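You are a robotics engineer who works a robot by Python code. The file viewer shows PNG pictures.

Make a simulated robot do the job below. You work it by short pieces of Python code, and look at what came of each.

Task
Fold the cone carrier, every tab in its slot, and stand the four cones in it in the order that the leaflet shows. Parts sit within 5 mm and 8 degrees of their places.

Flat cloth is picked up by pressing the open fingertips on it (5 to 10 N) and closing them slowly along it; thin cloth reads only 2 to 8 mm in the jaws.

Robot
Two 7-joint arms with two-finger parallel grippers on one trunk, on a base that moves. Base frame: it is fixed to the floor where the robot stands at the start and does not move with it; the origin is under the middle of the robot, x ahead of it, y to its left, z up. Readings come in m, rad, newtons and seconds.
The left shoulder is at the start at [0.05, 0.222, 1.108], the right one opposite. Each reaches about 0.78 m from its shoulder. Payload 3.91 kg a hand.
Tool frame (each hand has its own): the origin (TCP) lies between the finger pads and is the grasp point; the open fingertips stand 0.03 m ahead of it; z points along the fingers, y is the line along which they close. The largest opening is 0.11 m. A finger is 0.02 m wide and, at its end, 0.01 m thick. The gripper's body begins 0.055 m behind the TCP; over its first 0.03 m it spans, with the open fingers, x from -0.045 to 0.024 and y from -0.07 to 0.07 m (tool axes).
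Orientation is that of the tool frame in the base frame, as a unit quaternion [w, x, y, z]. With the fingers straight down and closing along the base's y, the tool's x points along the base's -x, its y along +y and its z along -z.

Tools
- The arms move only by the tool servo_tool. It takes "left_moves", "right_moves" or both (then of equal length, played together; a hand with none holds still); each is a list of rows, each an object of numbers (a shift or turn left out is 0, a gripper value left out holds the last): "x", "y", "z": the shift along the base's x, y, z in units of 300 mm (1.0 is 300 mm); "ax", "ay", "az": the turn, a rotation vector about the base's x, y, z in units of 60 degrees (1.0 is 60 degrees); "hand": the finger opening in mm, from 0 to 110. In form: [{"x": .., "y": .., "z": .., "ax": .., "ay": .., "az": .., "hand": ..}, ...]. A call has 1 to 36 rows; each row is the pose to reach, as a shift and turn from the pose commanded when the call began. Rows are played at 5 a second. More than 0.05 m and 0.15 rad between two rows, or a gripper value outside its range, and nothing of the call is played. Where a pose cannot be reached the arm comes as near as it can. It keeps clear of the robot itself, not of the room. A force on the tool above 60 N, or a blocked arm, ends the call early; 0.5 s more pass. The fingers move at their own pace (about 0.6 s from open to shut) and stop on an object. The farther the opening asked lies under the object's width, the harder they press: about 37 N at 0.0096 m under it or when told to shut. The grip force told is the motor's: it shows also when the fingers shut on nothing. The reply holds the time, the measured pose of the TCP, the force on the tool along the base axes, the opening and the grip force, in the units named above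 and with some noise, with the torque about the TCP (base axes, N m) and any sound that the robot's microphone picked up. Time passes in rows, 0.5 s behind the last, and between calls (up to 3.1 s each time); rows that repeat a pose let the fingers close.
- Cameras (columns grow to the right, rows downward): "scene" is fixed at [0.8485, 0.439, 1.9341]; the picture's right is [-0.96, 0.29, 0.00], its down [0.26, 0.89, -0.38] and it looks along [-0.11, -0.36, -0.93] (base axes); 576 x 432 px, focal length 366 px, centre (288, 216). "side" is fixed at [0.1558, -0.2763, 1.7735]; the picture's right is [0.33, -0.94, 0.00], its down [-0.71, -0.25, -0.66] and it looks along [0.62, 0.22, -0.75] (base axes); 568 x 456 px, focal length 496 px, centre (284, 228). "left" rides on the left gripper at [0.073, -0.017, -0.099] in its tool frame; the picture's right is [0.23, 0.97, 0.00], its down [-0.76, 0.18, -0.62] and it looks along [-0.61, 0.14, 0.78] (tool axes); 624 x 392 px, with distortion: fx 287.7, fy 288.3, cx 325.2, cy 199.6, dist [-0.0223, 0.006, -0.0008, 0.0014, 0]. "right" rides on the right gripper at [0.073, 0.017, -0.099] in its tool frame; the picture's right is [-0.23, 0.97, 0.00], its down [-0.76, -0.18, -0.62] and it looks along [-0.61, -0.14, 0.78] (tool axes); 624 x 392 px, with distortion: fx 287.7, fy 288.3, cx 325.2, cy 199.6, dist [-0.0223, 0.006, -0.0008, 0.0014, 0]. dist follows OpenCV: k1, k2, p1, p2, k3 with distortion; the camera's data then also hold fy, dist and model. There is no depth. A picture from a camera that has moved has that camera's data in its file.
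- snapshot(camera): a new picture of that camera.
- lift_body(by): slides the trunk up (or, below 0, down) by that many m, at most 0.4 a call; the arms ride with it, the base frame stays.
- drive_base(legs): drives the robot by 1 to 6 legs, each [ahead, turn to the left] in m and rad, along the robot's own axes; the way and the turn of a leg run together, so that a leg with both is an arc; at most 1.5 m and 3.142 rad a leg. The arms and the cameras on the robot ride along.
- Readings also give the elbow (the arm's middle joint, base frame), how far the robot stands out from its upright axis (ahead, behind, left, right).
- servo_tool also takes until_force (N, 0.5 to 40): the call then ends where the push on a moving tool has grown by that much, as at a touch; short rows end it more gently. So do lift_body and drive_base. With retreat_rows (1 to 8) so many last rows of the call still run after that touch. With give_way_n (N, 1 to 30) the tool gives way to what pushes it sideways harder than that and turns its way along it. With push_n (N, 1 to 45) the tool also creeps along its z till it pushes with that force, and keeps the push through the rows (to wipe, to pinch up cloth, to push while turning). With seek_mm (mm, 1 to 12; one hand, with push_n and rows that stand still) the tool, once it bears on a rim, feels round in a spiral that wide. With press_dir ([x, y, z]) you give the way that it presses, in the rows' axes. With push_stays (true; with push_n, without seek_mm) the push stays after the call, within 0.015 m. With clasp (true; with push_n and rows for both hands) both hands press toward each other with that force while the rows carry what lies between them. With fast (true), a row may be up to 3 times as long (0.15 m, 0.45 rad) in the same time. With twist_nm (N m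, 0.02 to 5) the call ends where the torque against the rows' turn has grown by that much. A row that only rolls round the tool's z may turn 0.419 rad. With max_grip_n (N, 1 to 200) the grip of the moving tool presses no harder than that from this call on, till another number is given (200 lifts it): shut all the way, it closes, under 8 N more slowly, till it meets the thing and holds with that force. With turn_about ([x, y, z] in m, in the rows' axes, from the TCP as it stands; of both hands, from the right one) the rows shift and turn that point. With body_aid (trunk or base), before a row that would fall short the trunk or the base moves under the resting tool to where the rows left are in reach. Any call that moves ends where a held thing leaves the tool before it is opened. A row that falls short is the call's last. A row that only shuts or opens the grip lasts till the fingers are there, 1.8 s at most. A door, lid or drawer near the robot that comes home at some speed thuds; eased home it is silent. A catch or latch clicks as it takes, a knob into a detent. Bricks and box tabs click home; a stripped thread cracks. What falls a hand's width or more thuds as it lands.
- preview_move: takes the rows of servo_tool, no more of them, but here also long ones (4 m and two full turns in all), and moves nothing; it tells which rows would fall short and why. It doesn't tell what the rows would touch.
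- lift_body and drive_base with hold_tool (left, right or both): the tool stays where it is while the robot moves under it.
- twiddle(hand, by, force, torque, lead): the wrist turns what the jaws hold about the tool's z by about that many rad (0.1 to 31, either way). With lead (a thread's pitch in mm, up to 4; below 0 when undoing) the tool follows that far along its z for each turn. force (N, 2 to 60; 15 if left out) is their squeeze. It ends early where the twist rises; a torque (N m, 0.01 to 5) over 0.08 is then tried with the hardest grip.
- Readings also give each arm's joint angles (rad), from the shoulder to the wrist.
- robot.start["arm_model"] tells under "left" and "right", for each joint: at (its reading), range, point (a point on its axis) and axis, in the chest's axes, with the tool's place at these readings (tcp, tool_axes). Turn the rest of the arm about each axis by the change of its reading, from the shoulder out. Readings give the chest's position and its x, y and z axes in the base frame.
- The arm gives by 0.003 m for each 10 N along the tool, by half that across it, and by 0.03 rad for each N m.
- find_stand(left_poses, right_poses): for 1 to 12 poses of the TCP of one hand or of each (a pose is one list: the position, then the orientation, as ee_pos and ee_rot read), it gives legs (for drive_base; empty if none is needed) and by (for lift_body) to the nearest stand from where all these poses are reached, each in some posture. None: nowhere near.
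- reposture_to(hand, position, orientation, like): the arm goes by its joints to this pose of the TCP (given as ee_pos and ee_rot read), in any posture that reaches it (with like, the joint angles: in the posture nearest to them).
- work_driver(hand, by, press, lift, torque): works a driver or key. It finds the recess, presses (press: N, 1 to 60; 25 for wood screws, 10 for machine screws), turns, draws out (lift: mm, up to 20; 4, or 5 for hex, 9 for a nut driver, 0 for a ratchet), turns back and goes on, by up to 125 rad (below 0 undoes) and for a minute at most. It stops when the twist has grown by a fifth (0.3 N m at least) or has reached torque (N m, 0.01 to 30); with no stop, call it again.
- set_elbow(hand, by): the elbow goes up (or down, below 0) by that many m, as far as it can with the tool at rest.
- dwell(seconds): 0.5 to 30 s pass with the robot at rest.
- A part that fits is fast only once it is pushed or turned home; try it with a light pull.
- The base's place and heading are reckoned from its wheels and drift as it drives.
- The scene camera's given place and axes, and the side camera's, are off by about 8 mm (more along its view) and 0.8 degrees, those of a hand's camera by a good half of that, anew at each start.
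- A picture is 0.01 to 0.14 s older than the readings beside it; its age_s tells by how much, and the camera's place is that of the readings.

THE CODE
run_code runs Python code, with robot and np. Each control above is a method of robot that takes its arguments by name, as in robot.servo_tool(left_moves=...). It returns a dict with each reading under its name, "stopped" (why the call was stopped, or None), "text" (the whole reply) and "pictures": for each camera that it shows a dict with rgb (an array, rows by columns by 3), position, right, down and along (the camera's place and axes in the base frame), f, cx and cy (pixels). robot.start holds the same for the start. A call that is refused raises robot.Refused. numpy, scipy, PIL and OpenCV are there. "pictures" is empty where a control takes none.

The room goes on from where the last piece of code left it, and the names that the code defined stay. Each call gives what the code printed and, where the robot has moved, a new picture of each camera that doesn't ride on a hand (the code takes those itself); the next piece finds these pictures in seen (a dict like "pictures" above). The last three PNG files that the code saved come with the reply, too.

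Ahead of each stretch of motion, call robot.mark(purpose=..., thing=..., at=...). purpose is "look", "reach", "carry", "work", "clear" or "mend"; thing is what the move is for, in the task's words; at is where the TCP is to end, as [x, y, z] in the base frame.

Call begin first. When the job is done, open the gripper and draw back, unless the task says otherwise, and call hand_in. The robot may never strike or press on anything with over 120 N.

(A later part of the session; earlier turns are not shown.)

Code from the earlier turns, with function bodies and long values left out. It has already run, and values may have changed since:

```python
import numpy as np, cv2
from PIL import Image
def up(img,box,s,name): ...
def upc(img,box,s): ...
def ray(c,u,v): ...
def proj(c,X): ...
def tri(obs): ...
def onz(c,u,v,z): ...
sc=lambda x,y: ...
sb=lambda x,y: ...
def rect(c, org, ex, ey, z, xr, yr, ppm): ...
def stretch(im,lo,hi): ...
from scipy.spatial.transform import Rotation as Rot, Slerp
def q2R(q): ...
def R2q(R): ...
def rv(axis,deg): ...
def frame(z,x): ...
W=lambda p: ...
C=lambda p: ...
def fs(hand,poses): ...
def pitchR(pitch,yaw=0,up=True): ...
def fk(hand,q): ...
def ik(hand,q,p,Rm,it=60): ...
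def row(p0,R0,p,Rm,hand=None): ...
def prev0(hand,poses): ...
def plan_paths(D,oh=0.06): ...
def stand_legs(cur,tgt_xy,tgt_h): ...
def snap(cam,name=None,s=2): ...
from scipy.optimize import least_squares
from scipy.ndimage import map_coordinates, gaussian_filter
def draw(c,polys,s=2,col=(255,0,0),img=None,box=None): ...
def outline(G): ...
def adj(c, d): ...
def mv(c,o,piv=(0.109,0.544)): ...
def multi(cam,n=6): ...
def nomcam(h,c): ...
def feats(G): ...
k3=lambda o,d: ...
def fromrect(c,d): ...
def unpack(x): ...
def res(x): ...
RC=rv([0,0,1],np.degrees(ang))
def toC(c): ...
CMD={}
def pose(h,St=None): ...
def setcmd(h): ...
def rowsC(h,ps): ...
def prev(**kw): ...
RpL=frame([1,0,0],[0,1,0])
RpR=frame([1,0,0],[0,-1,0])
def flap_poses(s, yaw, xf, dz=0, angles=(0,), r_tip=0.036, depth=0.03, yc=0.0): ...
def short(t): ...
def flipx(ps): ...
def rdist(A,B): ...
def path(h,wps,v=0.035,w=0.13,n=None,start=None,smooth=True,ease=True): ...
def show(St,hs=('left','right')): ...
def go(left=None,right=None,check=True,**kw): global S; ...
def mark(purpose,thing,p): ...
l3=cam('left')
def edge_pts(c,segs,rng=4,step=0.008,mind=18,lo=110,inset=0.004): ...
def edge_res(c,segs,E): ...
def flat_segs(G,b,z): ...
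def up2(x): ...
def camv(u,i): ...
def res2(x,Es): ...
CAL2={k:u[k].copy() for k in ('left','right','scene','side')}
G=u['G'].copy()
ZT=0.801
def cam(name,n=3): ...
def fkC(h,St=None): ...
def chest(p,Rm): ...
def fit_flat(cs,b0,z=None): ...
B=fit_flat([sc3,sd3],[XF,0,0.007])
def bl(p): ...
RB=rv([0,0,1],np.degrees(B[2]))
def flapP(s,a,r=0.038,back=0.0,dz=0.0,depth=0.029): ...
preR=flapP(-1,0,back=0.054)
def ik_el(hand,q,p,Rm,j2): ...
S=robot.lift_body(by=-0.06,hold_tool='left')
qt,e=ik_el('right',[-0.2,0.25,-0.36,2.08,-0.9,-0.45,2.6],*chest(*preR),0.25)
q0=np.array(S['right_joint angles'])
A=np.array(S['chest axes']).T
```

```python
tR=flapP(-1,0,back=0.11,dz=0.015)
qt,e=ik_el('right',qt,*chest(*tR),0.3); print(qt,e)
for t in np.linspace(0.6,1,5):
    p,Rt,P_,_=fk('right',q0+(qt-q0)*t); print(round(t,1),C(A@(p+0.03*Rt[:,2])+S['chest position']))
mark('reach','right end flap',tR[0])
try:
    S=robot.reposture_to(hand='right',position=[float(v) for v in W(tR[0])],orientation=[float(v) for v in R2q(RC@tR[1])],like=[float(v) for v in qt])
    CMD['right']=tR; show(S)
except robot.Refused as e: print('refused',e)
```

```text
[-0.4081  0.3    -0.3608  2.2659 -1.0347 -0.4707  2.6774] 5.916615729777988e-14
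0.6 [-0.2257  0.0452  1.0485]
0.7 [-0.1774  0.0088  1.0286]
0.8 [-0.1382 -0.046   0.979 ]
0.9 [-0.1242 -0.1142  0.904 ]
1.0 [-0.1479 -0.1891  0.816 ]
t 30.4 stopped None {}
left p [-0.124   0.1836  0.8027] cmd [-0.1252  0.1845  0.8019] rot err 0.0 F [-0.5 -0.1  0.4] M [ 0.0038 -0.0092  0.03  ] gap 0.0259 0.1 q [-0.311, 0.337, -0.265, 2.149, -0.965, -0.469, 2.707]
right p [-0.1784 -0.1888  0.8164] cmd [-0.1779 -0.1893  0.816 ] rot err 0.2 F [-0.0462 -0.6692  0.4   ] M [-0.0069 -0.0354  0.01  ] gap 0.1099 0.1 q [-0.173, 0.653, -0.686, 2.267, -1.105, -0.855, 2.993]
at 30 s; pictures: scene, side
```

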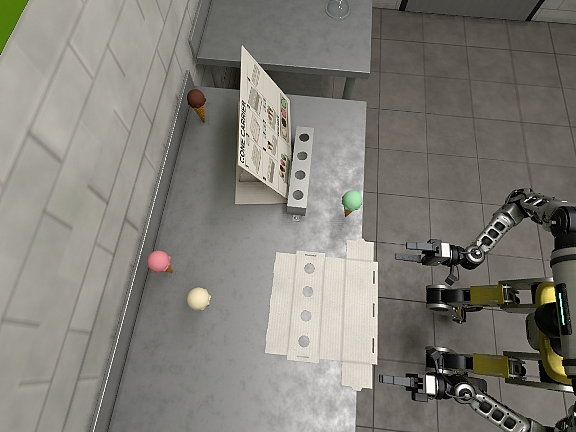

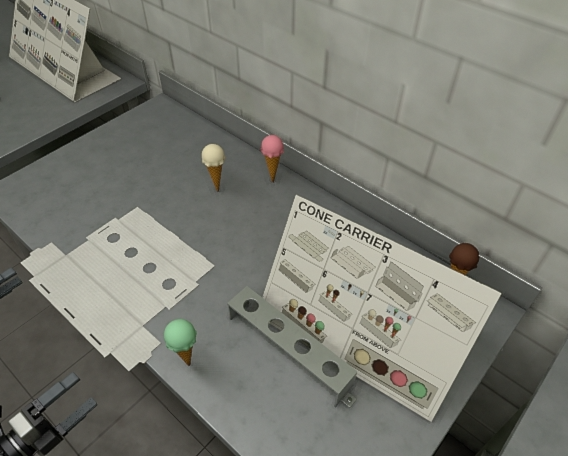

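```python
CMD['left']=(np.array([-0.1246,0.1845,0.802]),CMD['left'][1])
gl,gr=flapP(1,0),flapP(-1,0)
pr=path('right',[flapP(-1,0,back=0.05)+(30,),gr+(18,)],v=0.02); n=len(pr)
pl=path('left',[gl+(18,)],n=n)
mark('reach','end flaps',gr[0])
go(left=pl,right=pr)
l5=cam('left'); r5=cam('right')
sg=[[s[0],s[1]] for s in flat_segs(G,B,ZT)]
def tipbox(h,gap=None):
    p,Rm=pose(h); g=(S[h+'_finger_gap'] if gap is None else gap)/2
    return [[p+Rm@np.array([x,s*g,z]) for x,z in ((.01,-.02),(.01,.03),(-.01,.03),(-.01,-.02))] for s in(1,-1)]
Image.fromarray(draw(l5,sg+tipbox('left'),4,box=(220,20,470,270))).save('a.png'); Image.fromarray(draw(r5,sg+tipbox('right'),4,box=(190,20,440,270))).save('b.png')
```

```text
t 32.5 stopped None {}
left p [-0.0713  0.1869  0.8001] cmd [-0.0713  0.1869  0.801 ] rot err 0.4 F [0.4539 0.7308 0.2   ] M [ 0.    0.   -0.02] gap 0.0186 0.1 q [-0.131, 0.29, -0.26, 1.997, -0.859, -0.457, 2.632]
right p [-0.0668 -0.1881  0.7993] cmd [-0.0679 -0.1883  0.801 ] rot err 0.2 F [0.4539 0.7308 0.    ] M [ 0.0369  0.0154 -0.02  ] gap 0.0179 0.1 q [-0.003, 0.298, -0.428, 1.916, -0.894, -0.496, 2.695]
  >> left joints allow a turn about the tool's z of: [6.283, -1.222]
  >> right joints allow a turn about the tool's z of: [1.047, -6.283]
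at 33 s; pictures: scene, side, a.png, b.png
```

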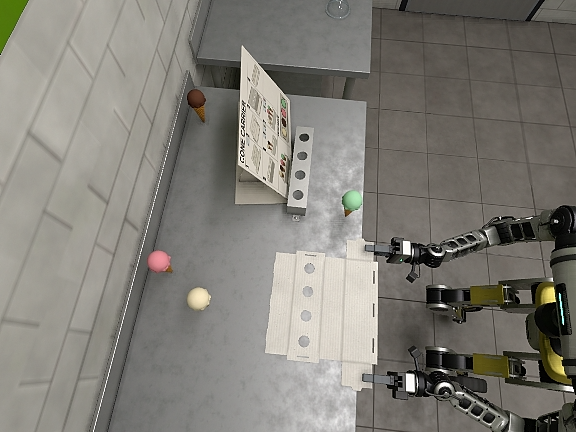

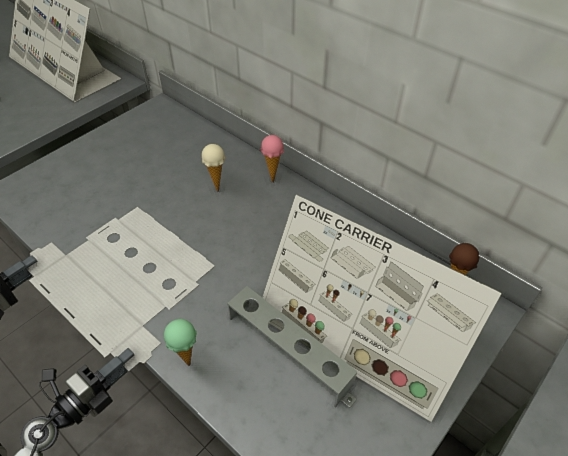

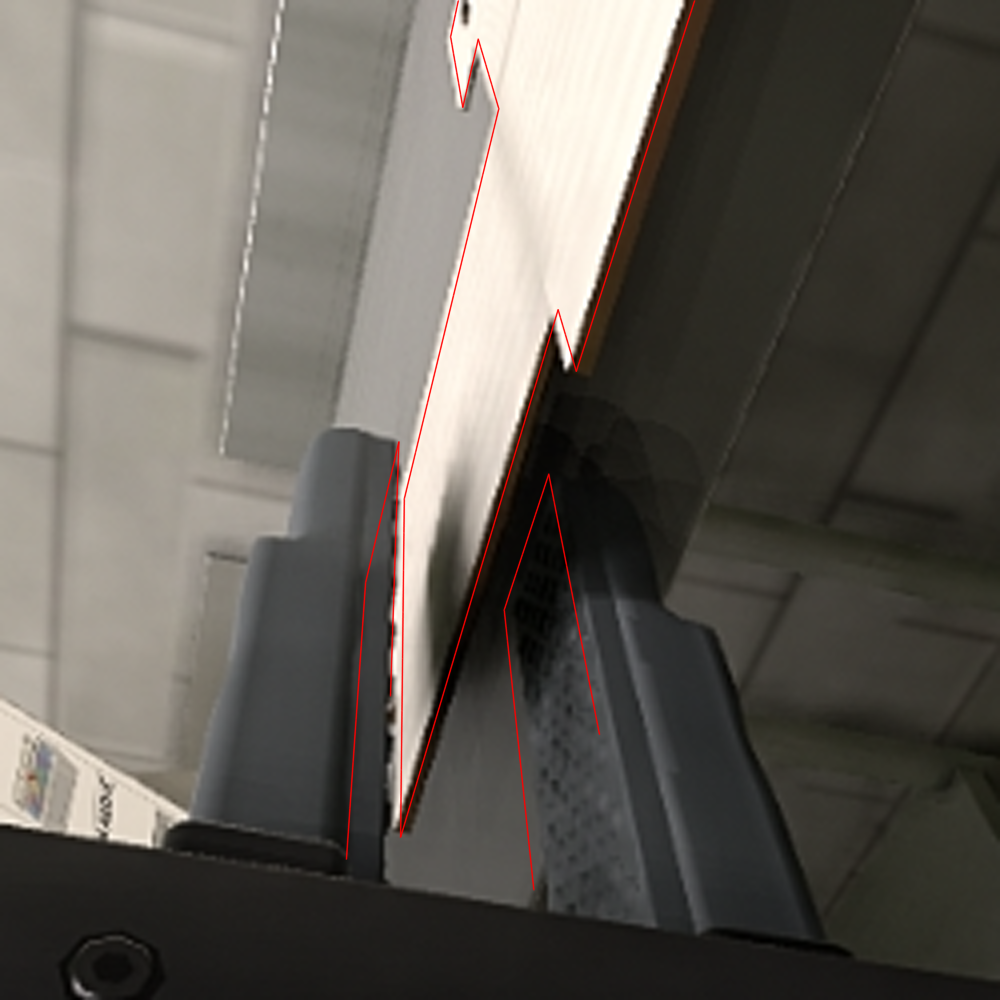

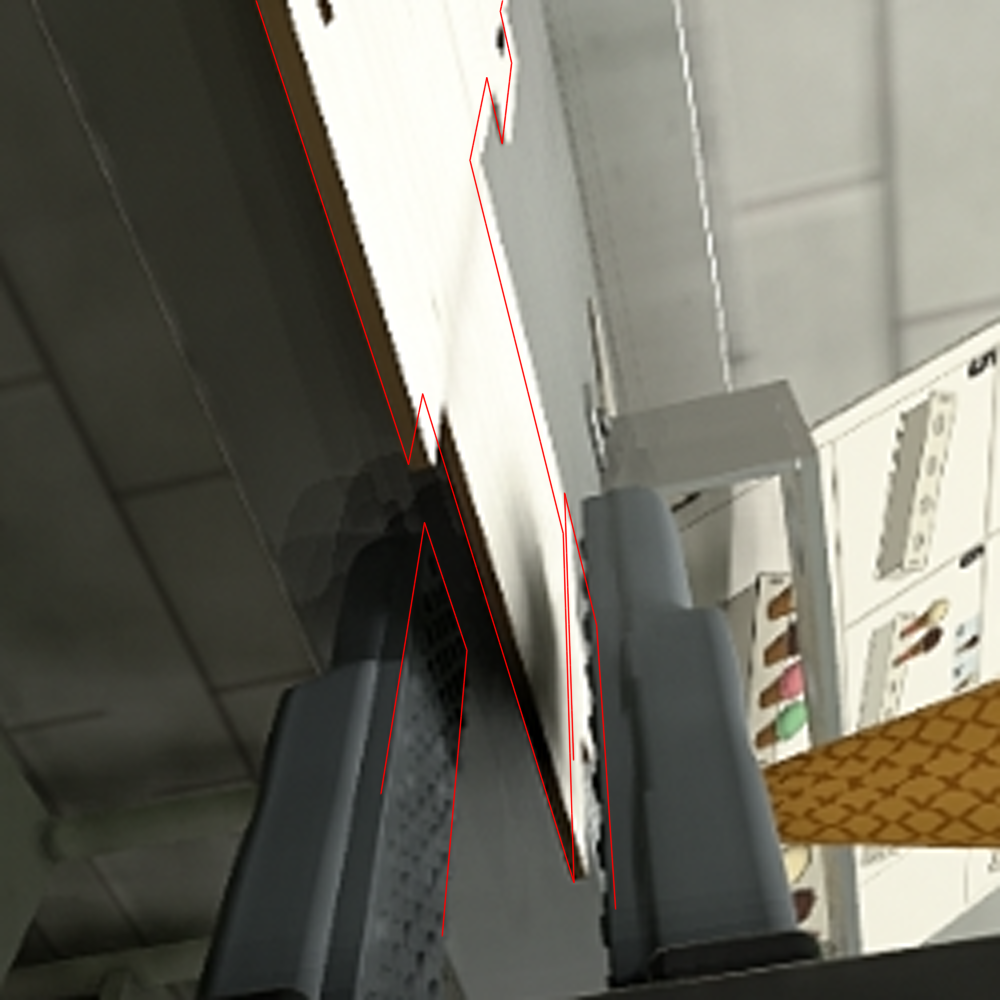

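```python
mark('work','end flaps',flapP(1,90)[0])
go(left=[gl+(0,)],right=[gr+(0,)],max_grip_n=12)
A_=[4,11,19,27,34,40,40,40]
go(left=[flapP(1,a) for a in A_],right=[flapP(-1,a) for a in A_])
l6=cam('left'); r6=cam('right')
def flap_poly(s,a):
    Rr=rv([s,0,0],a); c=np.array([0,s*0.1496,ZT])
    return [bl(c+Rr@np.array([x,s*r,0])) for x,r in ((0.0138,0),(0.0138,0.0639),(0.0994,0.0639),(0.0994,0))]
base_poly=lambda:[bl([x,y,ZT]) for x,y in ((0.1,0.1496),(0,0.1496),(0,-0.1496),(0.1,-0.1496),(0.1,0.1496))]
Image.fromarray(np.hstack([draw(l6,[flap_poly(1,40),base_poly()],3,box=(220,0,470,270)),draw(r6,[flap_poly(-1,40),base_poly()],3,box=(190,0,440,270))])).save('a.png')
```

```text
t 34.1 stopped None {}
left p [-0.0713  0.1871  0.8015] cmd [-0.0713  0.1869  0.801 ] rot err 0.2 F [0.3 1.1 2.1] M [-0.0239 -0.1508  0.03  ] gap 0.0014 11.7 q [-0.131, 0.29, -0.258, 1.997, -0.859, -0.456, 2.632]
right p [-0.0674 -0.1891  0.8   ] cmd [-0.0679 -0.1883  0.801 ] rot err 0.2 F [ 1.2846 -0.2231  1.4   ] M [-0.0323 -0.0785  0.02  ] gap 0.0015 12.2 q [-0.002, 0.302, -0.428, 1.92, -0.888, -0.499, 2.69]
  >> left joints allow a turn about the tool's z of: [6.283, -1.222]
  >> right joints allow a turn about the tool's z of: [1.047, -6.283]
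t 35.8 stopped None {}
left p [-0.0722  0.1787  0.8252] cmd [-0.0712  0.178   0.8254] rot err 0.3 F [-0.0923 -0.0385  0.3   ] M [-0.0492 -0.0638 -0.04  ] gap 0.0014 12.1 q [-0.01, 0.51, -0.463, 2.065, -0.848, -0.705, 2.108]
right p [-0.0681 -0.1787  0.8259] cmd [-0.068  -0.1794  0.8254] rot err 0.2 F [0.2693 0.6538 1.2   ] M [ 0.0731 -0.0454 -0.01  ] gap 0.0017 13.3 q [0.147, 0.478, -0.644, 1.99, -0.846, -0.742, 2.121]
  >> left joints allow a turn about the tool's z of: [6.283, -1.92]
  >> right joints allow a turn about the tool's z of: [1.745, -6.283]
at 36 s; pictures: scene, side, a.png
```

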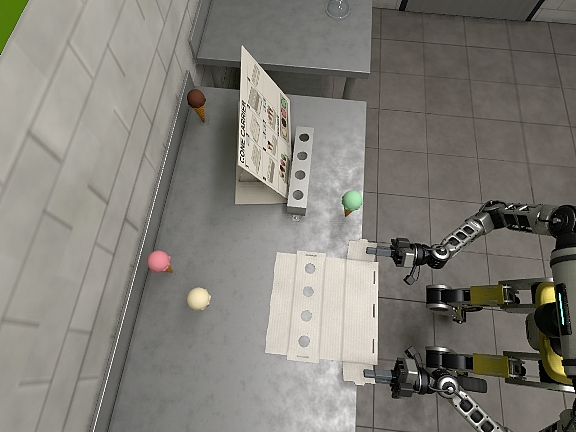

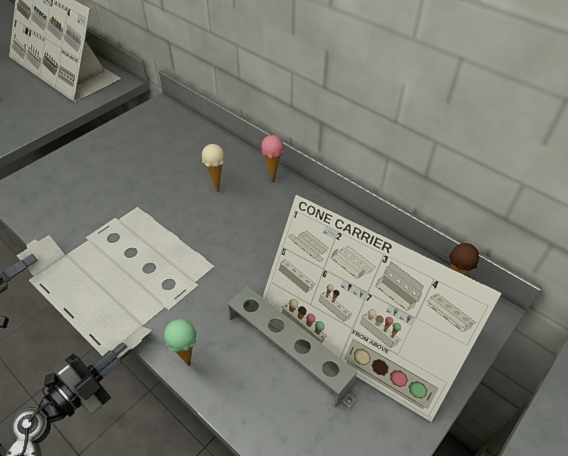

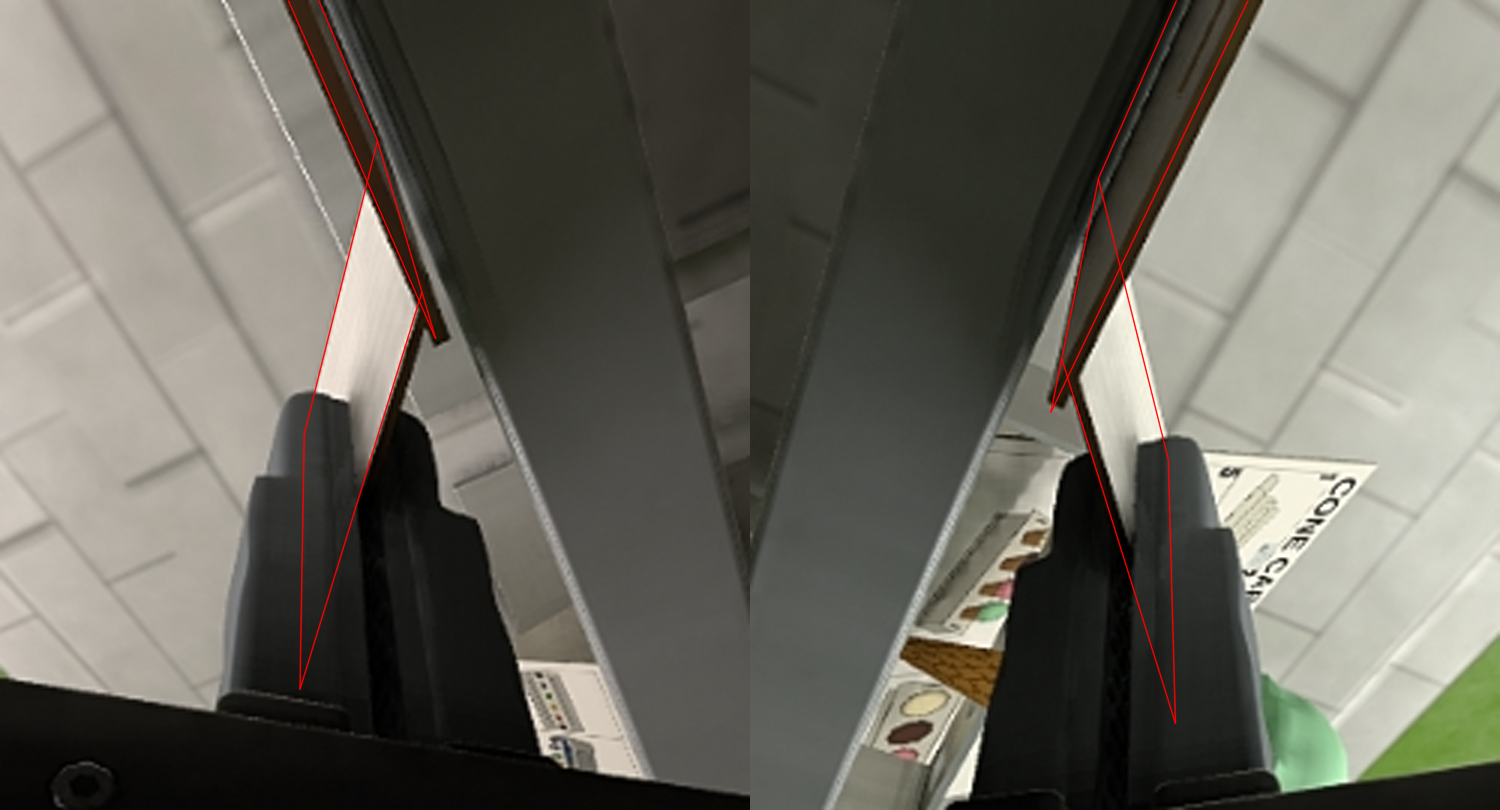

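```python
A_=[45,53,61,69,77,85,92,97,100,100,100]
mark('work','end flaps',flapP(1,100)[0])
go(left=[flapP(1,a) for a in A_],right=[flapP(-1,a) for a in A_])
l7=cam('left'); r7=cam('right')
go(left=[flapP(1,100)+(40,)],right=[flapP(-1,100)+(40,)])
l8=cam('left'); r8=cam('right')
Image.fromarray(np.hstack([draw(l7,[flap_poly(1,100),base_poly()],3,box=(220,0,470,270)),draw(r7,[flap_poly(-1,100),base_poly()],3,box=(190,0,440,270))])).save('a.png')
Image.fromarray(np.hstack([draw(l8,[flap_poly(1,90),base_poly()],3,box=(220,0,470,270)),draw(r8,[flap_poly(-1,90),base_poly()],3,box=(190,0,440,270))])).save('b.png')
```

```text
t 38.1 stopped None {}
left p [-0.0722  0.1421  0.8388] cmd [-0.0709  0.1423  0.8384] rot err 0.2 F [ 0.6692 -1.3462  0.    ] M [-0.0315 -0.0023 -0.04  ] gap 0.0014 12.1 q [0.232, 0.628, -0.794, 2.073, -0.855, -0.986, 1.204]
right p [-0.0667 -0.144   0.8394] cmd [-0.0683 -0.1437  0.8384] rot err 0.2 F [-0.1922  1.7615  2.1   ] M [ 0.0846 -0.0731  0.    ] gap 0.0017 12.3 q [0.408, 0.56, -0.974, 1.99, -0.82, -1.005, 1.215]
  >> left joints allow a turn about the tool's z of: [5.236, -2.618]
  >> right joints allow a turn about the tool's z of: [2.443, -5.236]
t 38.9 stopped None {}
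left p [-0.0721  0.1424  0.8388] cmd [-0.0709  0.1423  0.8384] rot err 0.4 F [-0.3769  0.3846 -0.7   ] M [-0.0169  0.0146  0.01  ] gap 0.0398 0.8 q [0.232, 0.63, -0.794, 2.075, -0.853, -0.988, 1.197]
right p [-0.0673 -0.1453  0.838 ] cmd [-0.0683 -0.1437  0.8384] rot err 0.3 F [ 0.0153 -1.0769 -0.6   ] M [ 0.0169 -0.0146  0.01  ] gap 0.0398 0.5 q [0.405, 0.562, -0.974, 1.988, -0.822, -1.002, 1.22]
  >> left joints allow a turn about the tool's z of: [5.236, -2.618]
  >> right joints allow a turn about the tool's z of: [2.443, -5.236]
at 39 s; pictures: scene, side, a.png, b.png
```

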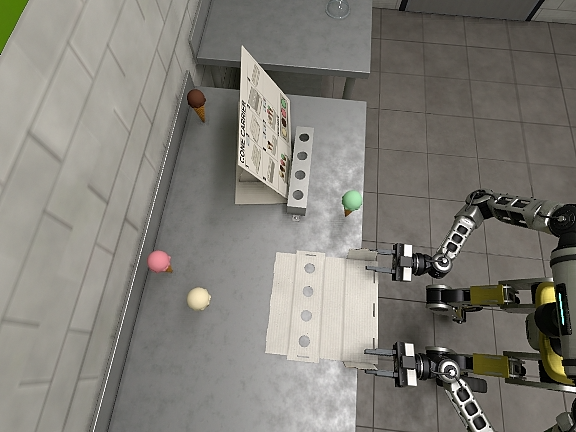

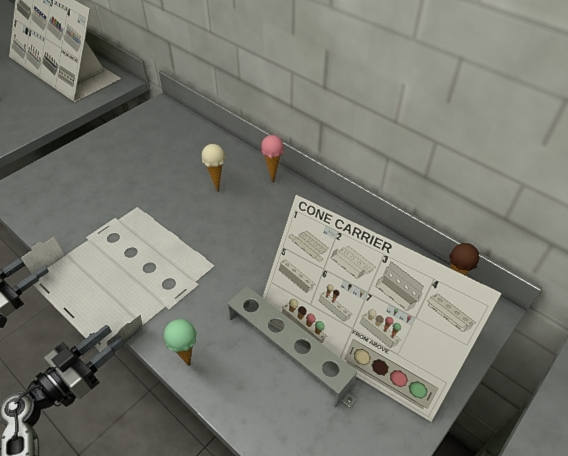

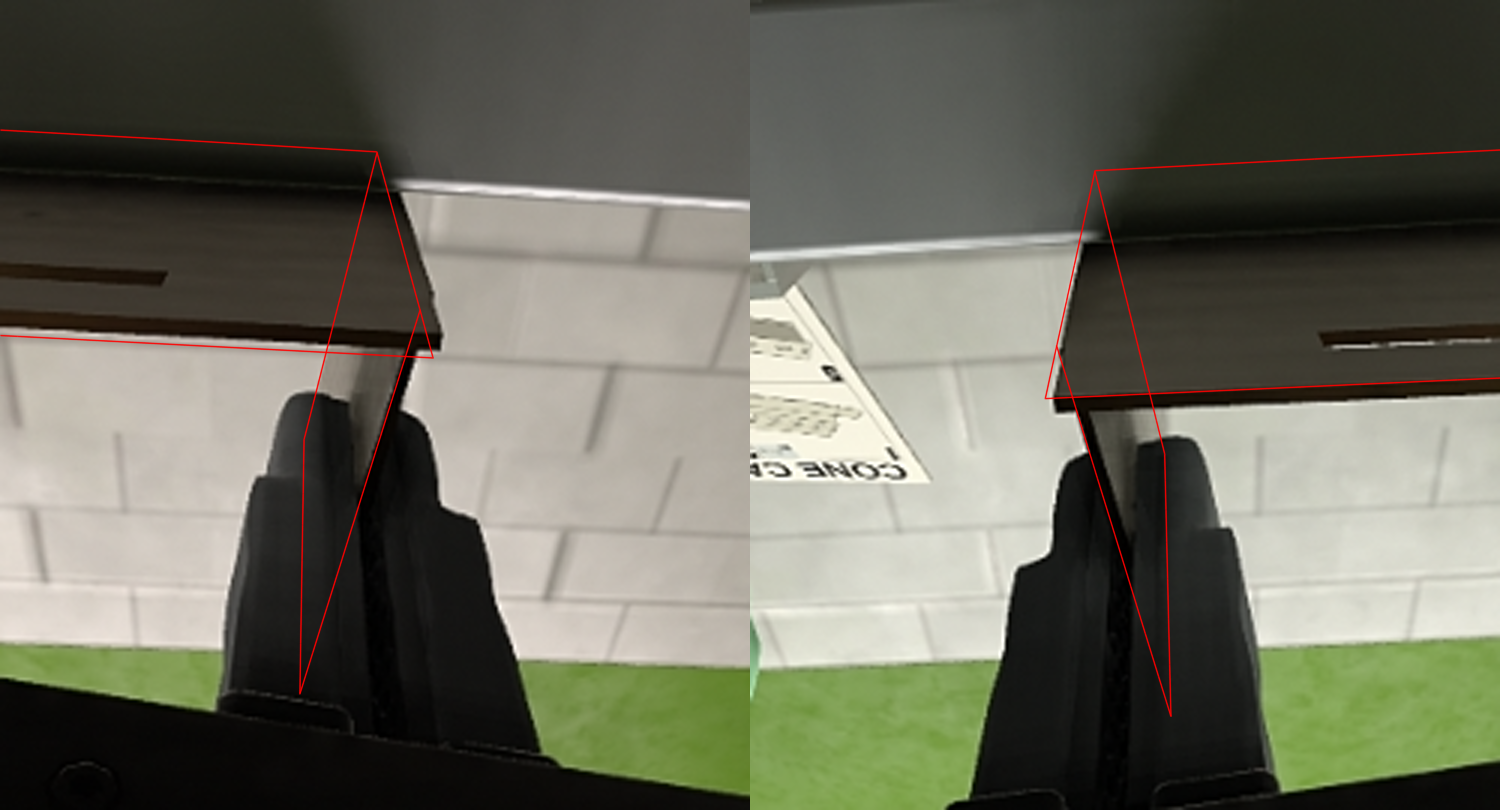

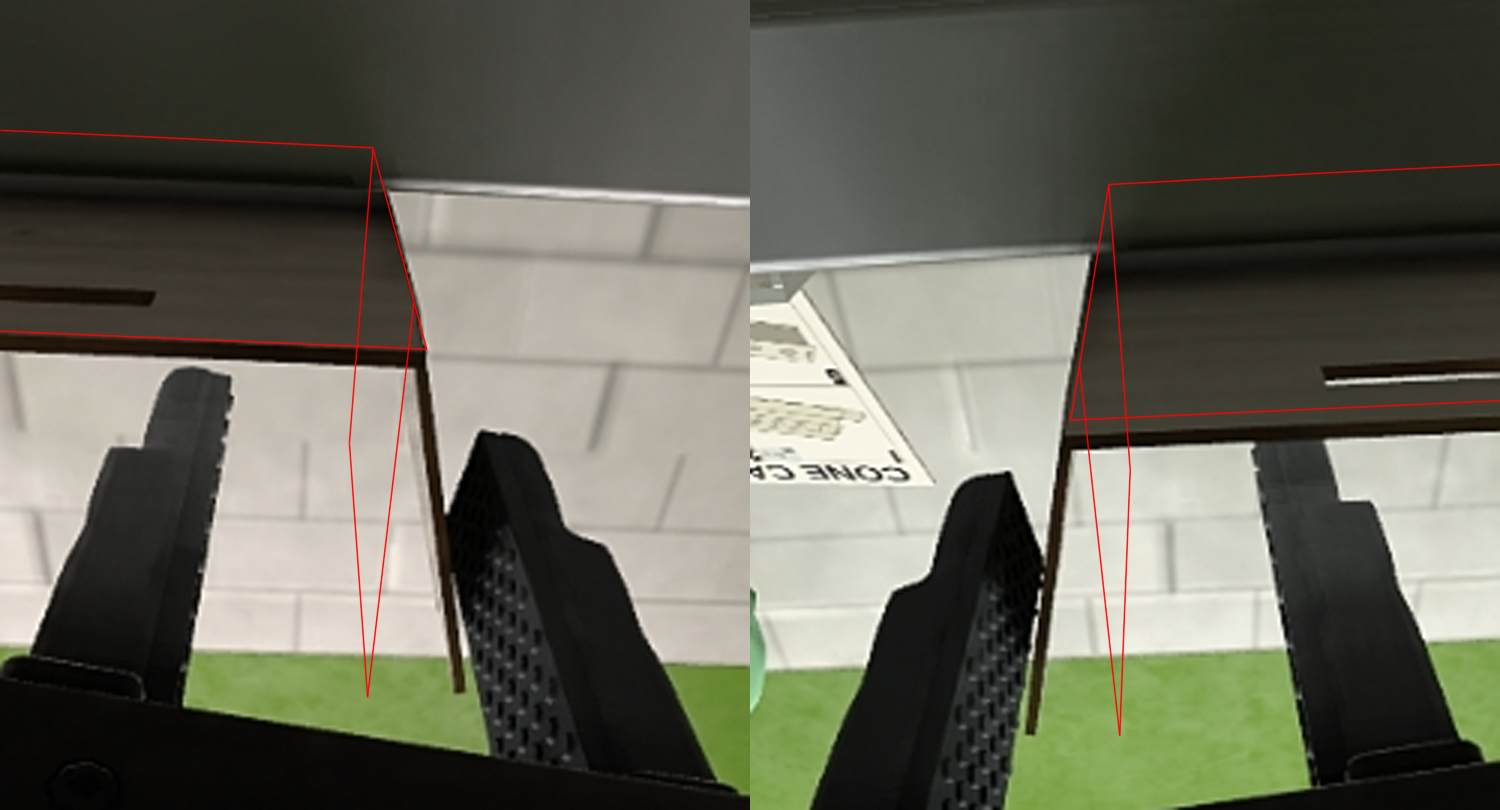

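```python
go(left=[flapP(1,100)+(76,)],right=[flapP(-1,100)+(76,)])
l9=cam('left'); r9=cam('right')
Image.fromarray(np.hstack([draw(l9,[flap_poly(1,70),base_poly()],3,box=(220,0,470,270)),draw(r9,[flap_poly(-1,70),base_poly()],3,box=(190,0,440,270))])).save('b.png')
```

```text
t 39.4 stopped None {}
left p [-0.0721  0.1424  0.8389] cmd [-0.0709  0.1423  0.8384] rot err 0.4 F [0.0692 0.3538 0.5   ] M [-0.0115  0.0277 -0.02  ] gap 0.0755 0.1 q [0.232, 0.63, -0.794, 2.075, -0.853, -0.988, 1.196]
right p [-0.0674 -0.1434  0.8377] cmd [-0.0683 -0.1437  0.8384] rot err 0.3 F [-0.4538  0.5692 -0.2   ] M [-0.0054 -0.0131 -0.02  ] gap 0.0758 0.2 q [0.405, 0.56, -0.974, 1.988, -0.824, -1.004, 1.218]
  >> left joints allow a turn about the tool's z of: [5.236, -2.618]
  >> right joints allow a turn about the tool's z of: [2.443, -5.236]
at 39 s; pictures: scene, side, b.png
```

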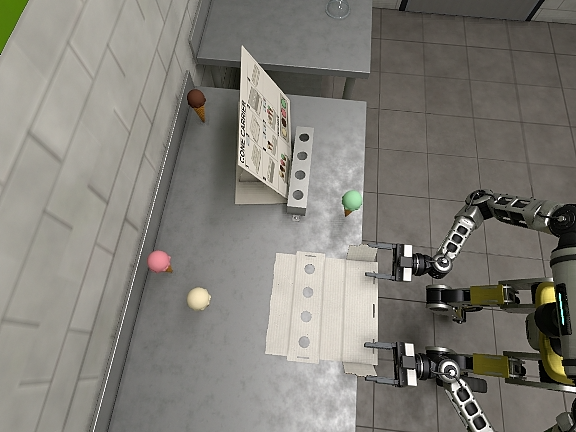

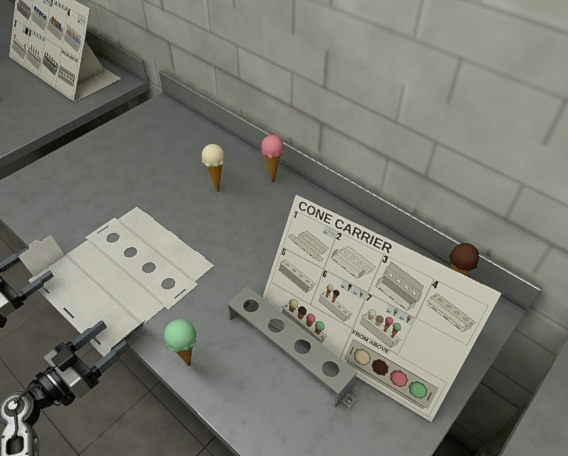

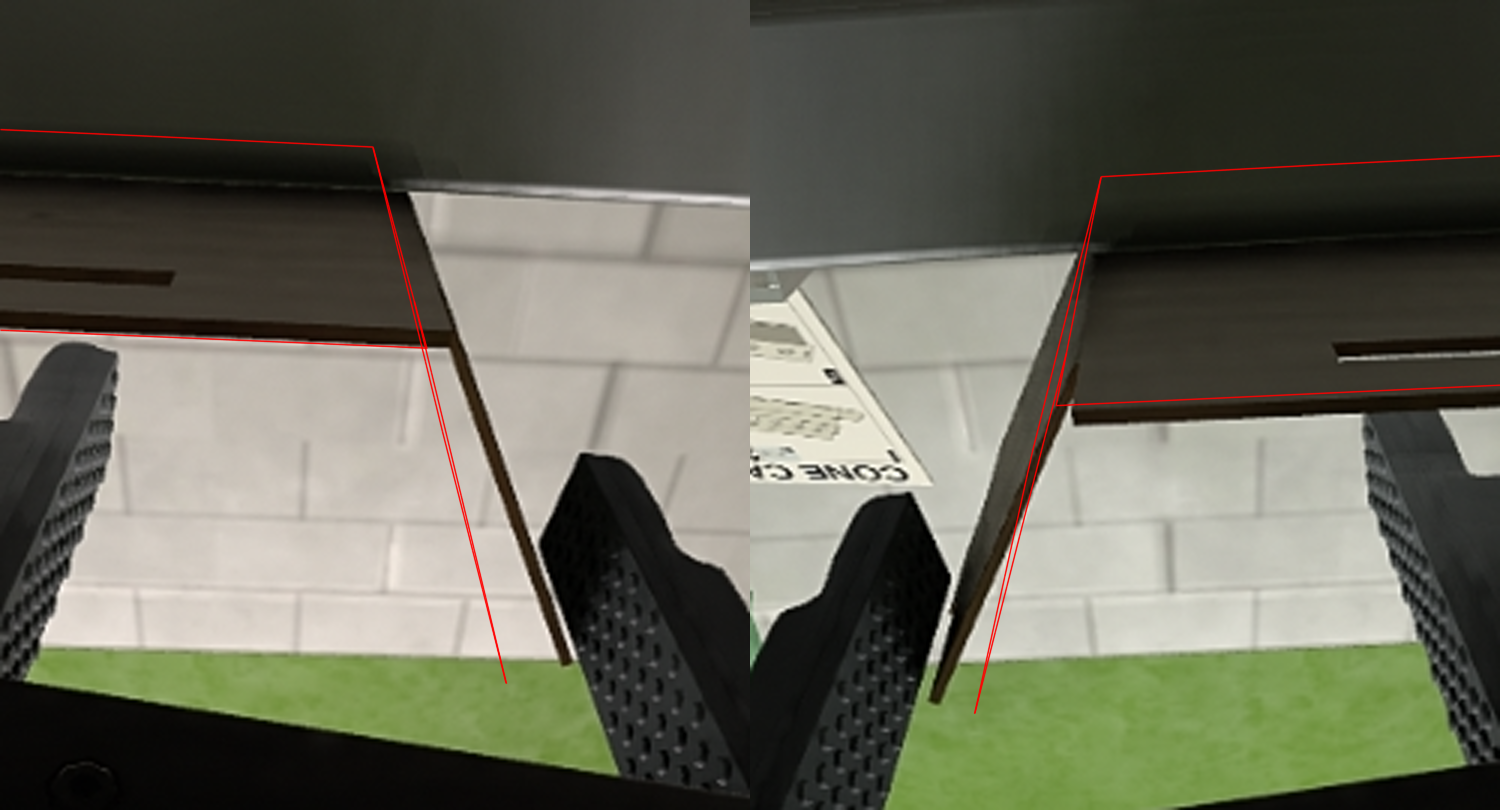

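```python
def onplane(c,u_,v_,p0,n):
    o,d=ray(c,u_,v_); return o+d*((np.array(p0)-o)@n)/(d@n)
def tob(p): return RB.T@(p-[B[0],B[1],0])
def meas(c,x0,pts_,xp,s=3,y0=0): return [tob(onplane(c,x0+a/s,y0+b/s,bl([xp,0,0]),RB[:,0])) for a,b in pts_]
def flapang(c,s,x0,fl,base,sc_=3):
    f=meas(c,x0,fl,0.0138,sc_); b=meas(c,x0,base,0.0,sc_); d=f[1]-f[0]; e=b[1]-b[0]
    a=np.degrees(np.arctan2(d[2],s*d[1])); ba=np.degrees(np.arctan2(e[2],s*e[1]))
    print('flap',f[0],f[1],'base',b[0],b[1],'angle %.1f base %.1f rel %.1f'%(a,ba,a-ba))
flapang(l9,1,220,[(459,351),(567,663)],[(2,320),(453,340)])
flapang(r9,-1,190,[(1068-750,400),(935-750,703)],[(1498-750,398),(1073-750,416)])
flapang(l8,1,220,[(422,370),(460,692)],[(2,343),(426,358)])
flapang(r8,-1,190,[(1066-750,452),(1030-750,734)],[(1498-750,424),(1064-750,442)])
print(fit_flat([cam('scene')],B),fit_flat([cam('side')],B),B)
```

```text
flap [0.0138 0.1557 0.8067] [0.0138 0.1802 0.8563] base [0.     0.1063 0.7999] [0.     0.1522 0.8   ] angle 63.7 base 0.1 rel 63.6
flap [ 0.0138 -0.1501  0.807 ] [ 0.0138 -0.1774  0.8583] base [-0.     -0.103   0.8024] [ 0.     -0.148   0.8023] angle 62.0 base -0.2 rel 62.2
flap [0.0138 0.1515 0.8092] [0.0138 0.1644 0.8631] base [-0.      0.1059  0.8022] [0.     0.1497 0.8019] angle 76.6 base -0.4 rel 77.0
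flap [ 0.0138 -0.1525  0.8123] [ 0.0138 -0.1643  0.8638] base [ 0.     -0.1044  0.8037] [ 0.     -0.1506  0.8035] angle 77.1 base -0.2 rel 77.3
[-0.083   0.0011  0.0104] [-0.0829  0.0013  0.0065] [-0.0824 -0.0009  0.0091]
at 39 s; pictures: none, as the robot has not moved
```

```python
def overfold(aL,aR,a0,hold=2,step=8,open_=36,chk=True):
    nu=int(np.ceil((max(aL,aR)-a0)/step)); nd=int(np.ceil((max(aL,aR)-90)/step))
    def seq(a): return list(np.linspace(a0,a,nu+1)[1:])+[a]*hold+list(np.linspace(a,90,nd+1)[1:])+[90]
    Lp=[flapP(1,a)+(0,) for a in seq(aL)]+[flapP(1,90)+(open_,)]; Rp=[flapP(-1,a)+(0,) for a in seq(aR)]+[flapP(-1,90)+(open_,)]
    return go(left=Lp,right=Rp)
mark('work','end flaps',flapP(1,90)[0])
go(left=[flapP(1,100)+(0,)],right=[flapP(-1,100)+(0,)])
overfold(126,126,100)
l10=cam('left'); r10=cam('right')
Image.fromarray(np.hstack([draw(l10,[flap_poly(1,90),base_poly()],3,box=(220,0,470,270)),draw(r10,[flap_poly(-1,90),base_poly()],3,box=(190,0,440,270))])).save('b.png')
```

```text
t 44.4 stopped None {}
left p [-0.072   0.1416  0.8386] cmd [-0.0709  0.1423  0.8384] rot err 0.3 F [-0.6231 -0.5846  1.1   ] M [-0.0523  0.0215 -0.02  ] gap 0.001 25.7 q [0.23, 0.625, -0.792, 2.073, -0.857, -0.988, 1.199]
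right p [-0.0675 -0.1436  0.8379] cmd [-0.0683 -0.1437  0.8384] rot err 0.1 F [-0.2692  0.6462  0.    ] M [ 0.0577 -0.0085  0.04  ] gap 0.0015 24.6 q [0.403, 0.559, -0.972, 1.988, -0.824, -1.004, 1.218]
  >> left joints allow a turn about the tool's z of: [5.236, -2.618]
  >> right joints allow a turn about the tool's z of: [2.443, -5.236]
t 47.5 stopped None {}
left p [-0.0717  0.1497  0.8378] cmd [-0.0709  0.1489  0.839 ] rot err 0.2 F [-0.6077 -0.3615 -0.3   ] M [-0.0169  0.0146  0.01  ] gap 0.0355 0.0 q [0.19, 0.618, -0.738, 2.08, -0.852, -0.948, 1.353]
right p [-0.0691 -0.1511  0.8384] cmd [-0.0682 -0.1503  0.839 ] rot err 0.2 F [ 0.1846  0.0769 -0.8   ] M [-0.0054 -0.0131 -0.03  ] gap 0.0363 0.0 q [0.365, 0.562, -0.918, 2.002, -0.815, -0.969, 1.365]
  >> left joints allow a turn about the tool's z of: [5.411, -2.443]
  >> right joints allow a turn about the tool's z of: [2.443, -5.411]
at 48 s; pictures: scene, side, b.png
```

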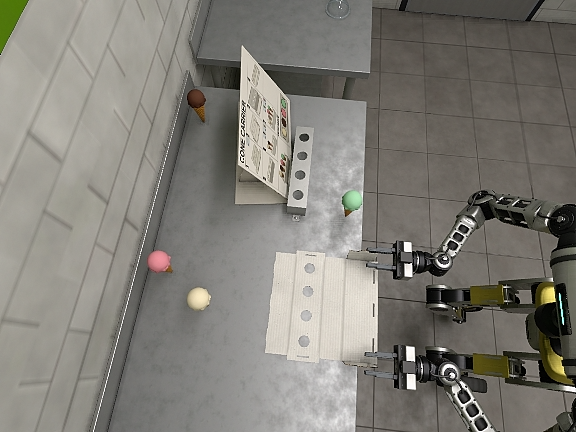

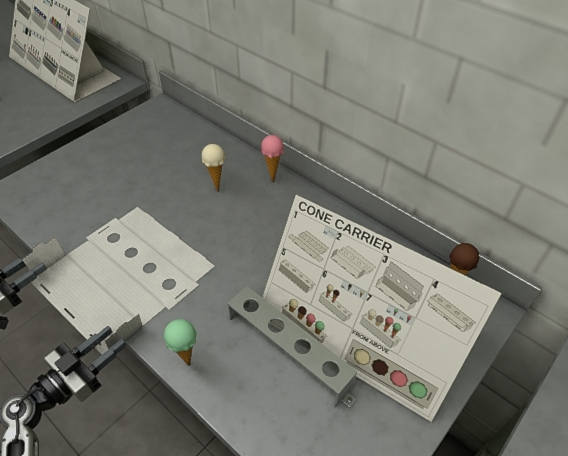

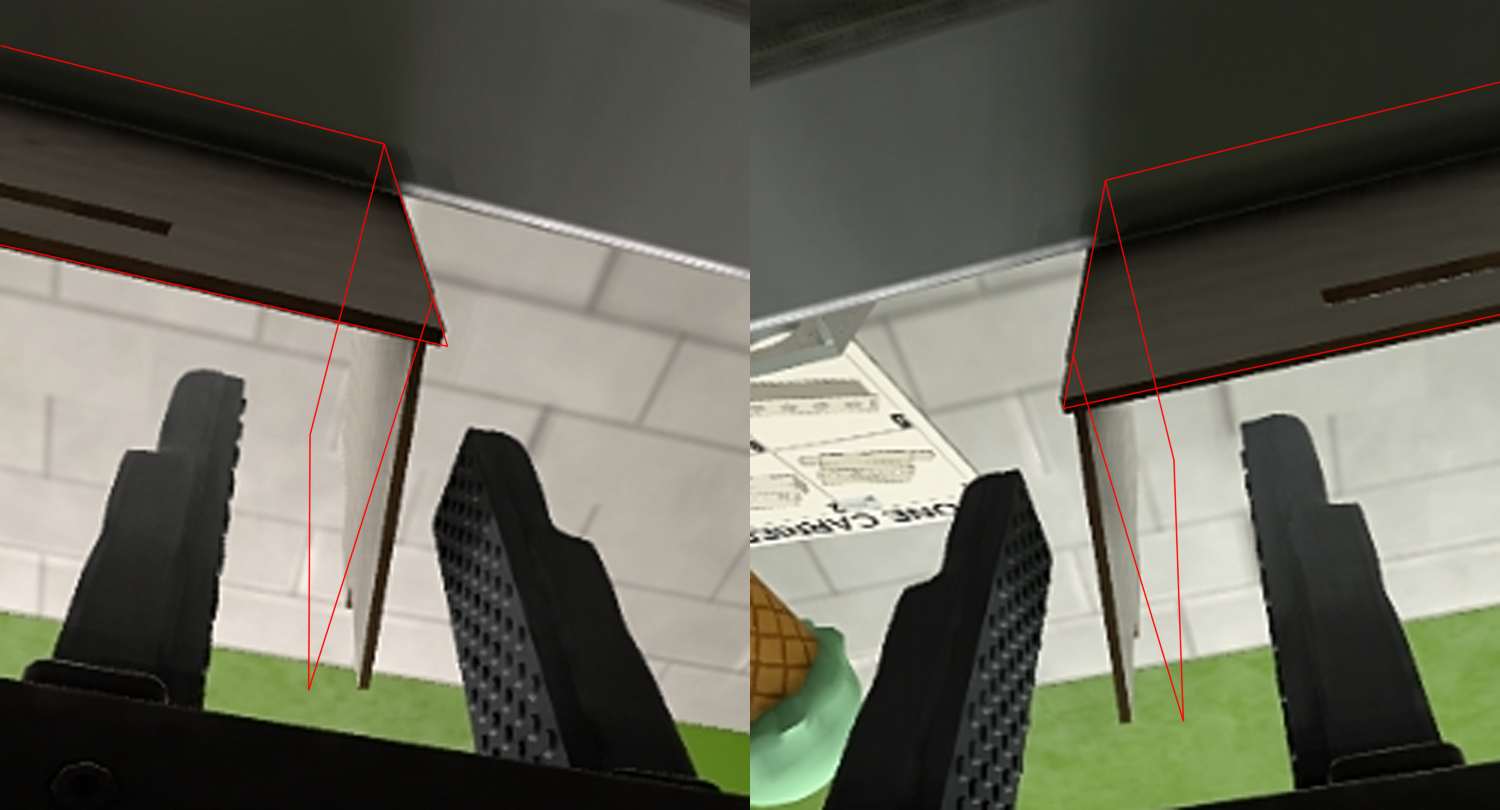

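```python
def darkline(c,A,Bp,rng=5,n=14):
    """centre line of a thin dark edge between the image points A and Bp -> two fitted end points"""
    g=c['rgb'].astype(float).mean(2); A=np.array(A,float);Bp=np.array(Bp,float); d=(Bp-A)/np.linalg.norm(Bp-A); nn=np.array([-d[1],d[0]]); T=np.linspace(0.05,0.95,n); off=[]
    for t in T:
        uv=A+t*(Bp-A); s=np.arange(-rng,rng+.01,0.2); pr=np.mean([map_coordinates(g,[uv[1]+s*nn[1]+k*d[1]-.5,uv[0]+s*nn[0]+k*d[0]-.5],order=1) for k in(-1,0,1)],0)
        j=np.argmin(pr); lv=lambda side:(pr[j]+side.max())/2
        a=j
        while a>0 and pr[a]<lv(pr[:j+1]): a-=1
        b=j
        while b<len(pr)-1 and pr[b]<lv(pr[j:]): b+=1
        off.append((s[a]+s[b])/2)
    k=np.polyfit(T,off,1); return A+k[1]*nn,Bp+(k[0]+k[1])*nn
def flapang2(c,s,x0,fl,base):
    A,Bp=darkline(c,(x0+fl[0][0]/3,fl[0][1]/3),(x0+fl[1][0]/3,fl[1][1]/3))
    flapang(c,s,0,[A,Bp],[(x0+a/3,b/3) for a,b in base],1)
flapang2(l10,1,220,[(418,352),(364,686)],[(2,236),(441,337)])
flapang2(r10,-1,190,[(1083-750,418),(1125-750,720)],[(1498-750,313),(1063-750,404)])
flapang2(l9,1,220,[(459,351),(567,663)],[(2,320),(453,340)])
flapang2(r9,-1,190,[(1068-750,400),(935-750,703)],[(1498-750,398),(1073-750,416)])
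```

```text
flap [0.0138 0.1499 0.8074] [0.0138 0.158  0.8621] base [0.     0.1051 0.8001] [0.     0.1486 0.8002] angle 81.6 base 0.1 rel 81.5
flap [ 0.0138 -0.1509  0.809 ] [ 0.0138 -0.1588  0.8625] base [ 0.     -0.1047  0.8008] [ 0.     -0.1495  0.8005] angle 81.6 base -0.4 rel 82.0
flap [0.0138 0.1552 0.8069] [0.0138 0.1816 0.8555] base [0.     0.1063 0.7999] [0.     0.1522 0.8   ] angle 61.5 base 0.1 rel 61.4
flap [ 0.0138 -0.1503  0.8069] [ 0.0138 -0.178   0.8579] base [-0.     -0.103   0.8024] [ 0.     -0.148   0.8023] angle 61.6 base -0.2 rel 61.8
at 48 s; pictures: none, as the robot has not moved
```

```python
mark('work','end flaps',flapP(1,90)[0])
go(left=[flapP(1,90)+(0,)],right=[flapP(-1,90)+(0,)])
overfold(137,137,90,open_=26)
l11=cam('left'); r11=cam('right')
Image.fromarray(np.hstack([draw(l11,[flap_poly(1,90),base_poly()],3,box=(220,0,470,270)),draw(r11,[flap_poly(-1,90),base_poly()],3,box=(190,0,440,270))])).save('b.png')
```

```text
t 50.3 stopped None {}
left p [-0.0717  0.1494  0.838 ] cmd [-0.0709  0.1489  0.839 ] rot err 0.3 F [ 0.3077 -0.7385 -0.2   ] M [-0.0038  0.0092 -0.01  ] gap 0.0014 13.9 q [0.19, 0.616, -0.738, 2.08, -0.852, -0.948, 1.353]
right p [-0.0692 -0.1507  0.8385] cmd [-0.0682 -0.1503  0.839 ] rot err 0.3 F [0.3077 0.5615 0.5   ] M [0.0277 0.0115 0.01  ] gap 0.0013 12.9 q [0.365, 0.56, -0.918, 2.002, -0.815, -0.969, 1.367]
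  >> left joints allow a turn about the tool's z of: [5.411, -2.443]
  >> right joints allow a turn about the tool's z of: [2.443, -5.411]
t 53.8 stopped None {}
left p [-0.0708  0.1484  0.8392] cmd [-0.0709  0.1489  0.839 ] rot err 0.5 F [-0.0846 -0.5769 -0.2   ] M [-0.0054 -0.0131 -0.01  ] gap 0.0256 0.1 q [0.192, 0.609, -0.738, 2.073, -0.86, -0.948, 1.356]
right p [-0.0688 -0.152   0.8379] cmd [-0.0682 -0.1503  0.839 ] rot err 0.1 F [-0.2308 -0.7461 -0.4   ] M [-0.0208  0.0238  0.01  ] gap 0.0256 0.1 q [0.367, 0.562, -0.929, 1.997, -0.829, -0.974, 1.379]
  >> left joints allow a turn about the tool's z of: [5.411, -2.443]
  >> right joints allow a turn about the tool's z of: [2.443, -5.411]
at 54 s; pictures: scene, side, b.png
```

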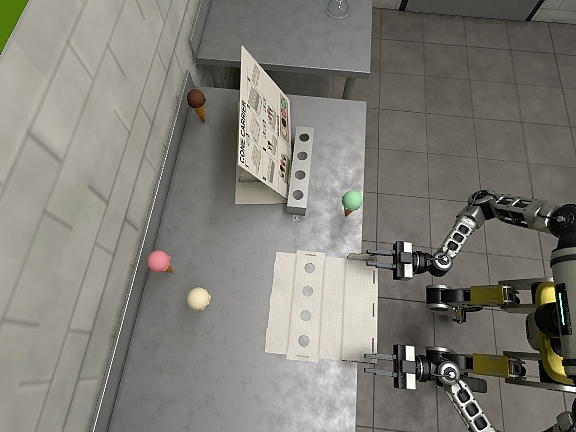

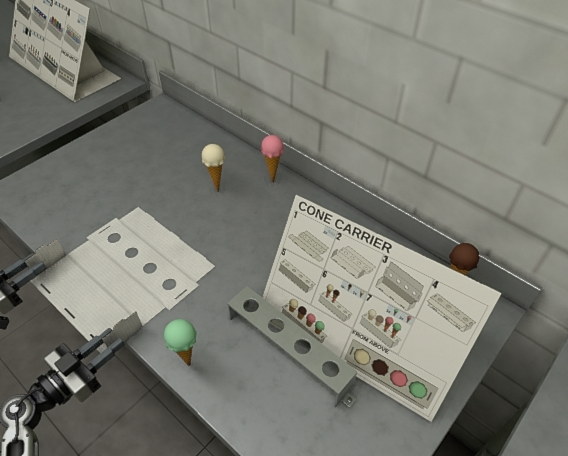

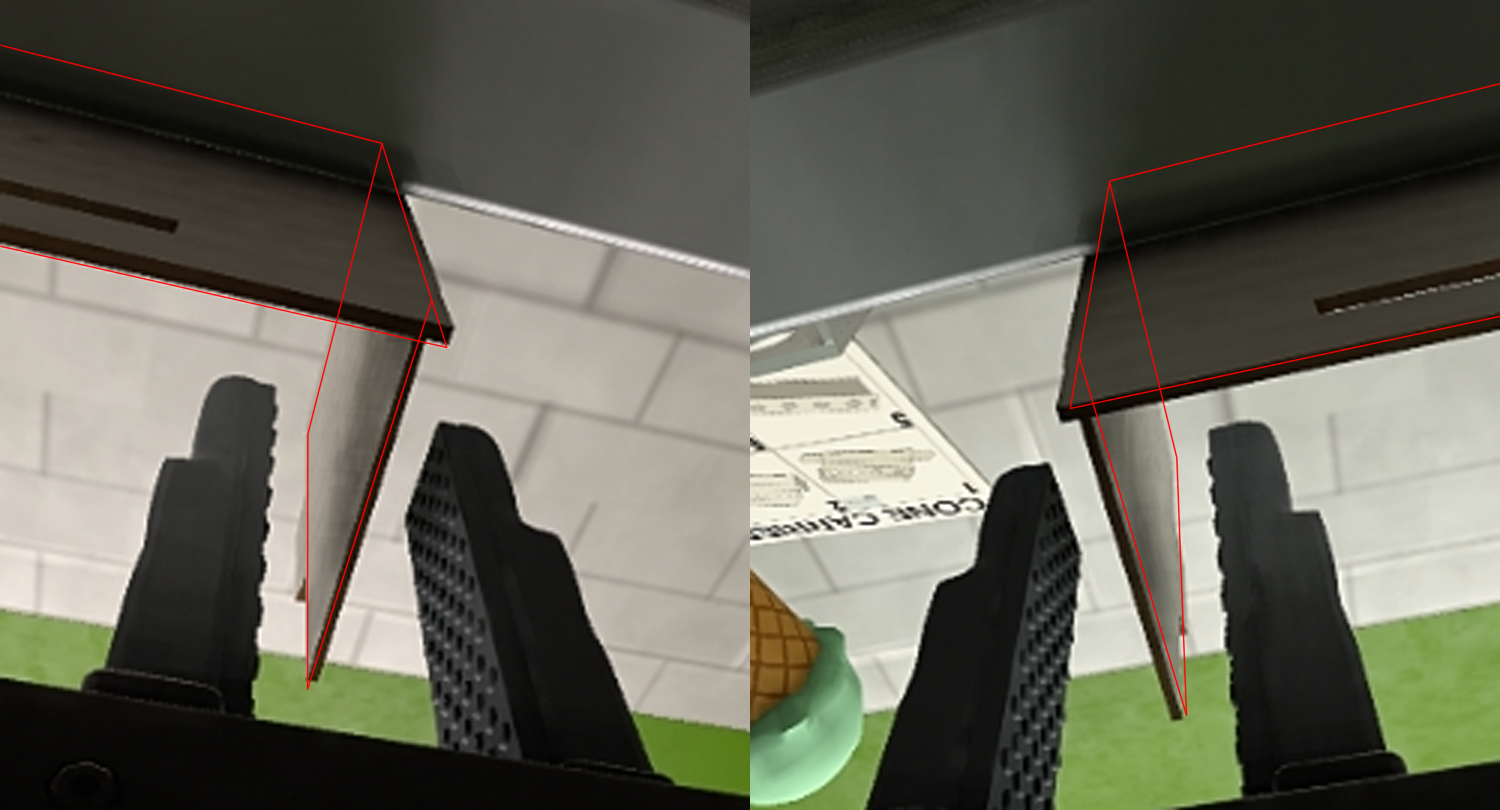

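```python
flapang2(l11,1,220,[(416,350),(313,680)],[(2,235),(450,335)])
flapang2(r11,-1,190,[(1086-750,425),(1175-750,717)],[(1498-750,322),(1060-750,414)])
print(fit_flat([cam('scene')],B),fit_flat([cam('side')],B),B)
# rectified front view of the base's lip from the earlier close picture, to size slots
lc=adj(l3,CAL2['left'])
for uv in ((645,9),(915,83),(897,105),(640,39),(890,0),(1247,104)): print(onz(lc,uv[0]/2,uv[1]/2,0.8015)-[-0.0695,0,0])
```

```text
flap [0.0138 0.1497 0.8071] [0.0138 0.1499 0.8627] base [0.     0.1051 0.7999] [0.     0.1495 0.7997] angle 89.7 base -0.3 rel 90.1
flap [ 0.0138 -0.1512  0.81  ] [ 0.0138 -0.1513  0.8648] base [ 0.     -0.1045  0.8015] [-0.     -0.1509  0.8014] angle 89.8 base -0.2 rel 90.1
[-0.0817 -0.0006  0.0034] [-0.0822 -0.0012  0.0039] [-0.0824 -0.0009  0.0091]
[ 0.0081 -0.0199  0.8015]
[0.0079 0.0189 0.8015]
[0.0121 0.0188 0.8015]
[ 0.0127 -0.0198  0.8015]
[-0.0018  0.0089  0.8015]
[-0.0025  0.0611  0.8015]
at 54 s; pictures: none, as the robot has not moved
```

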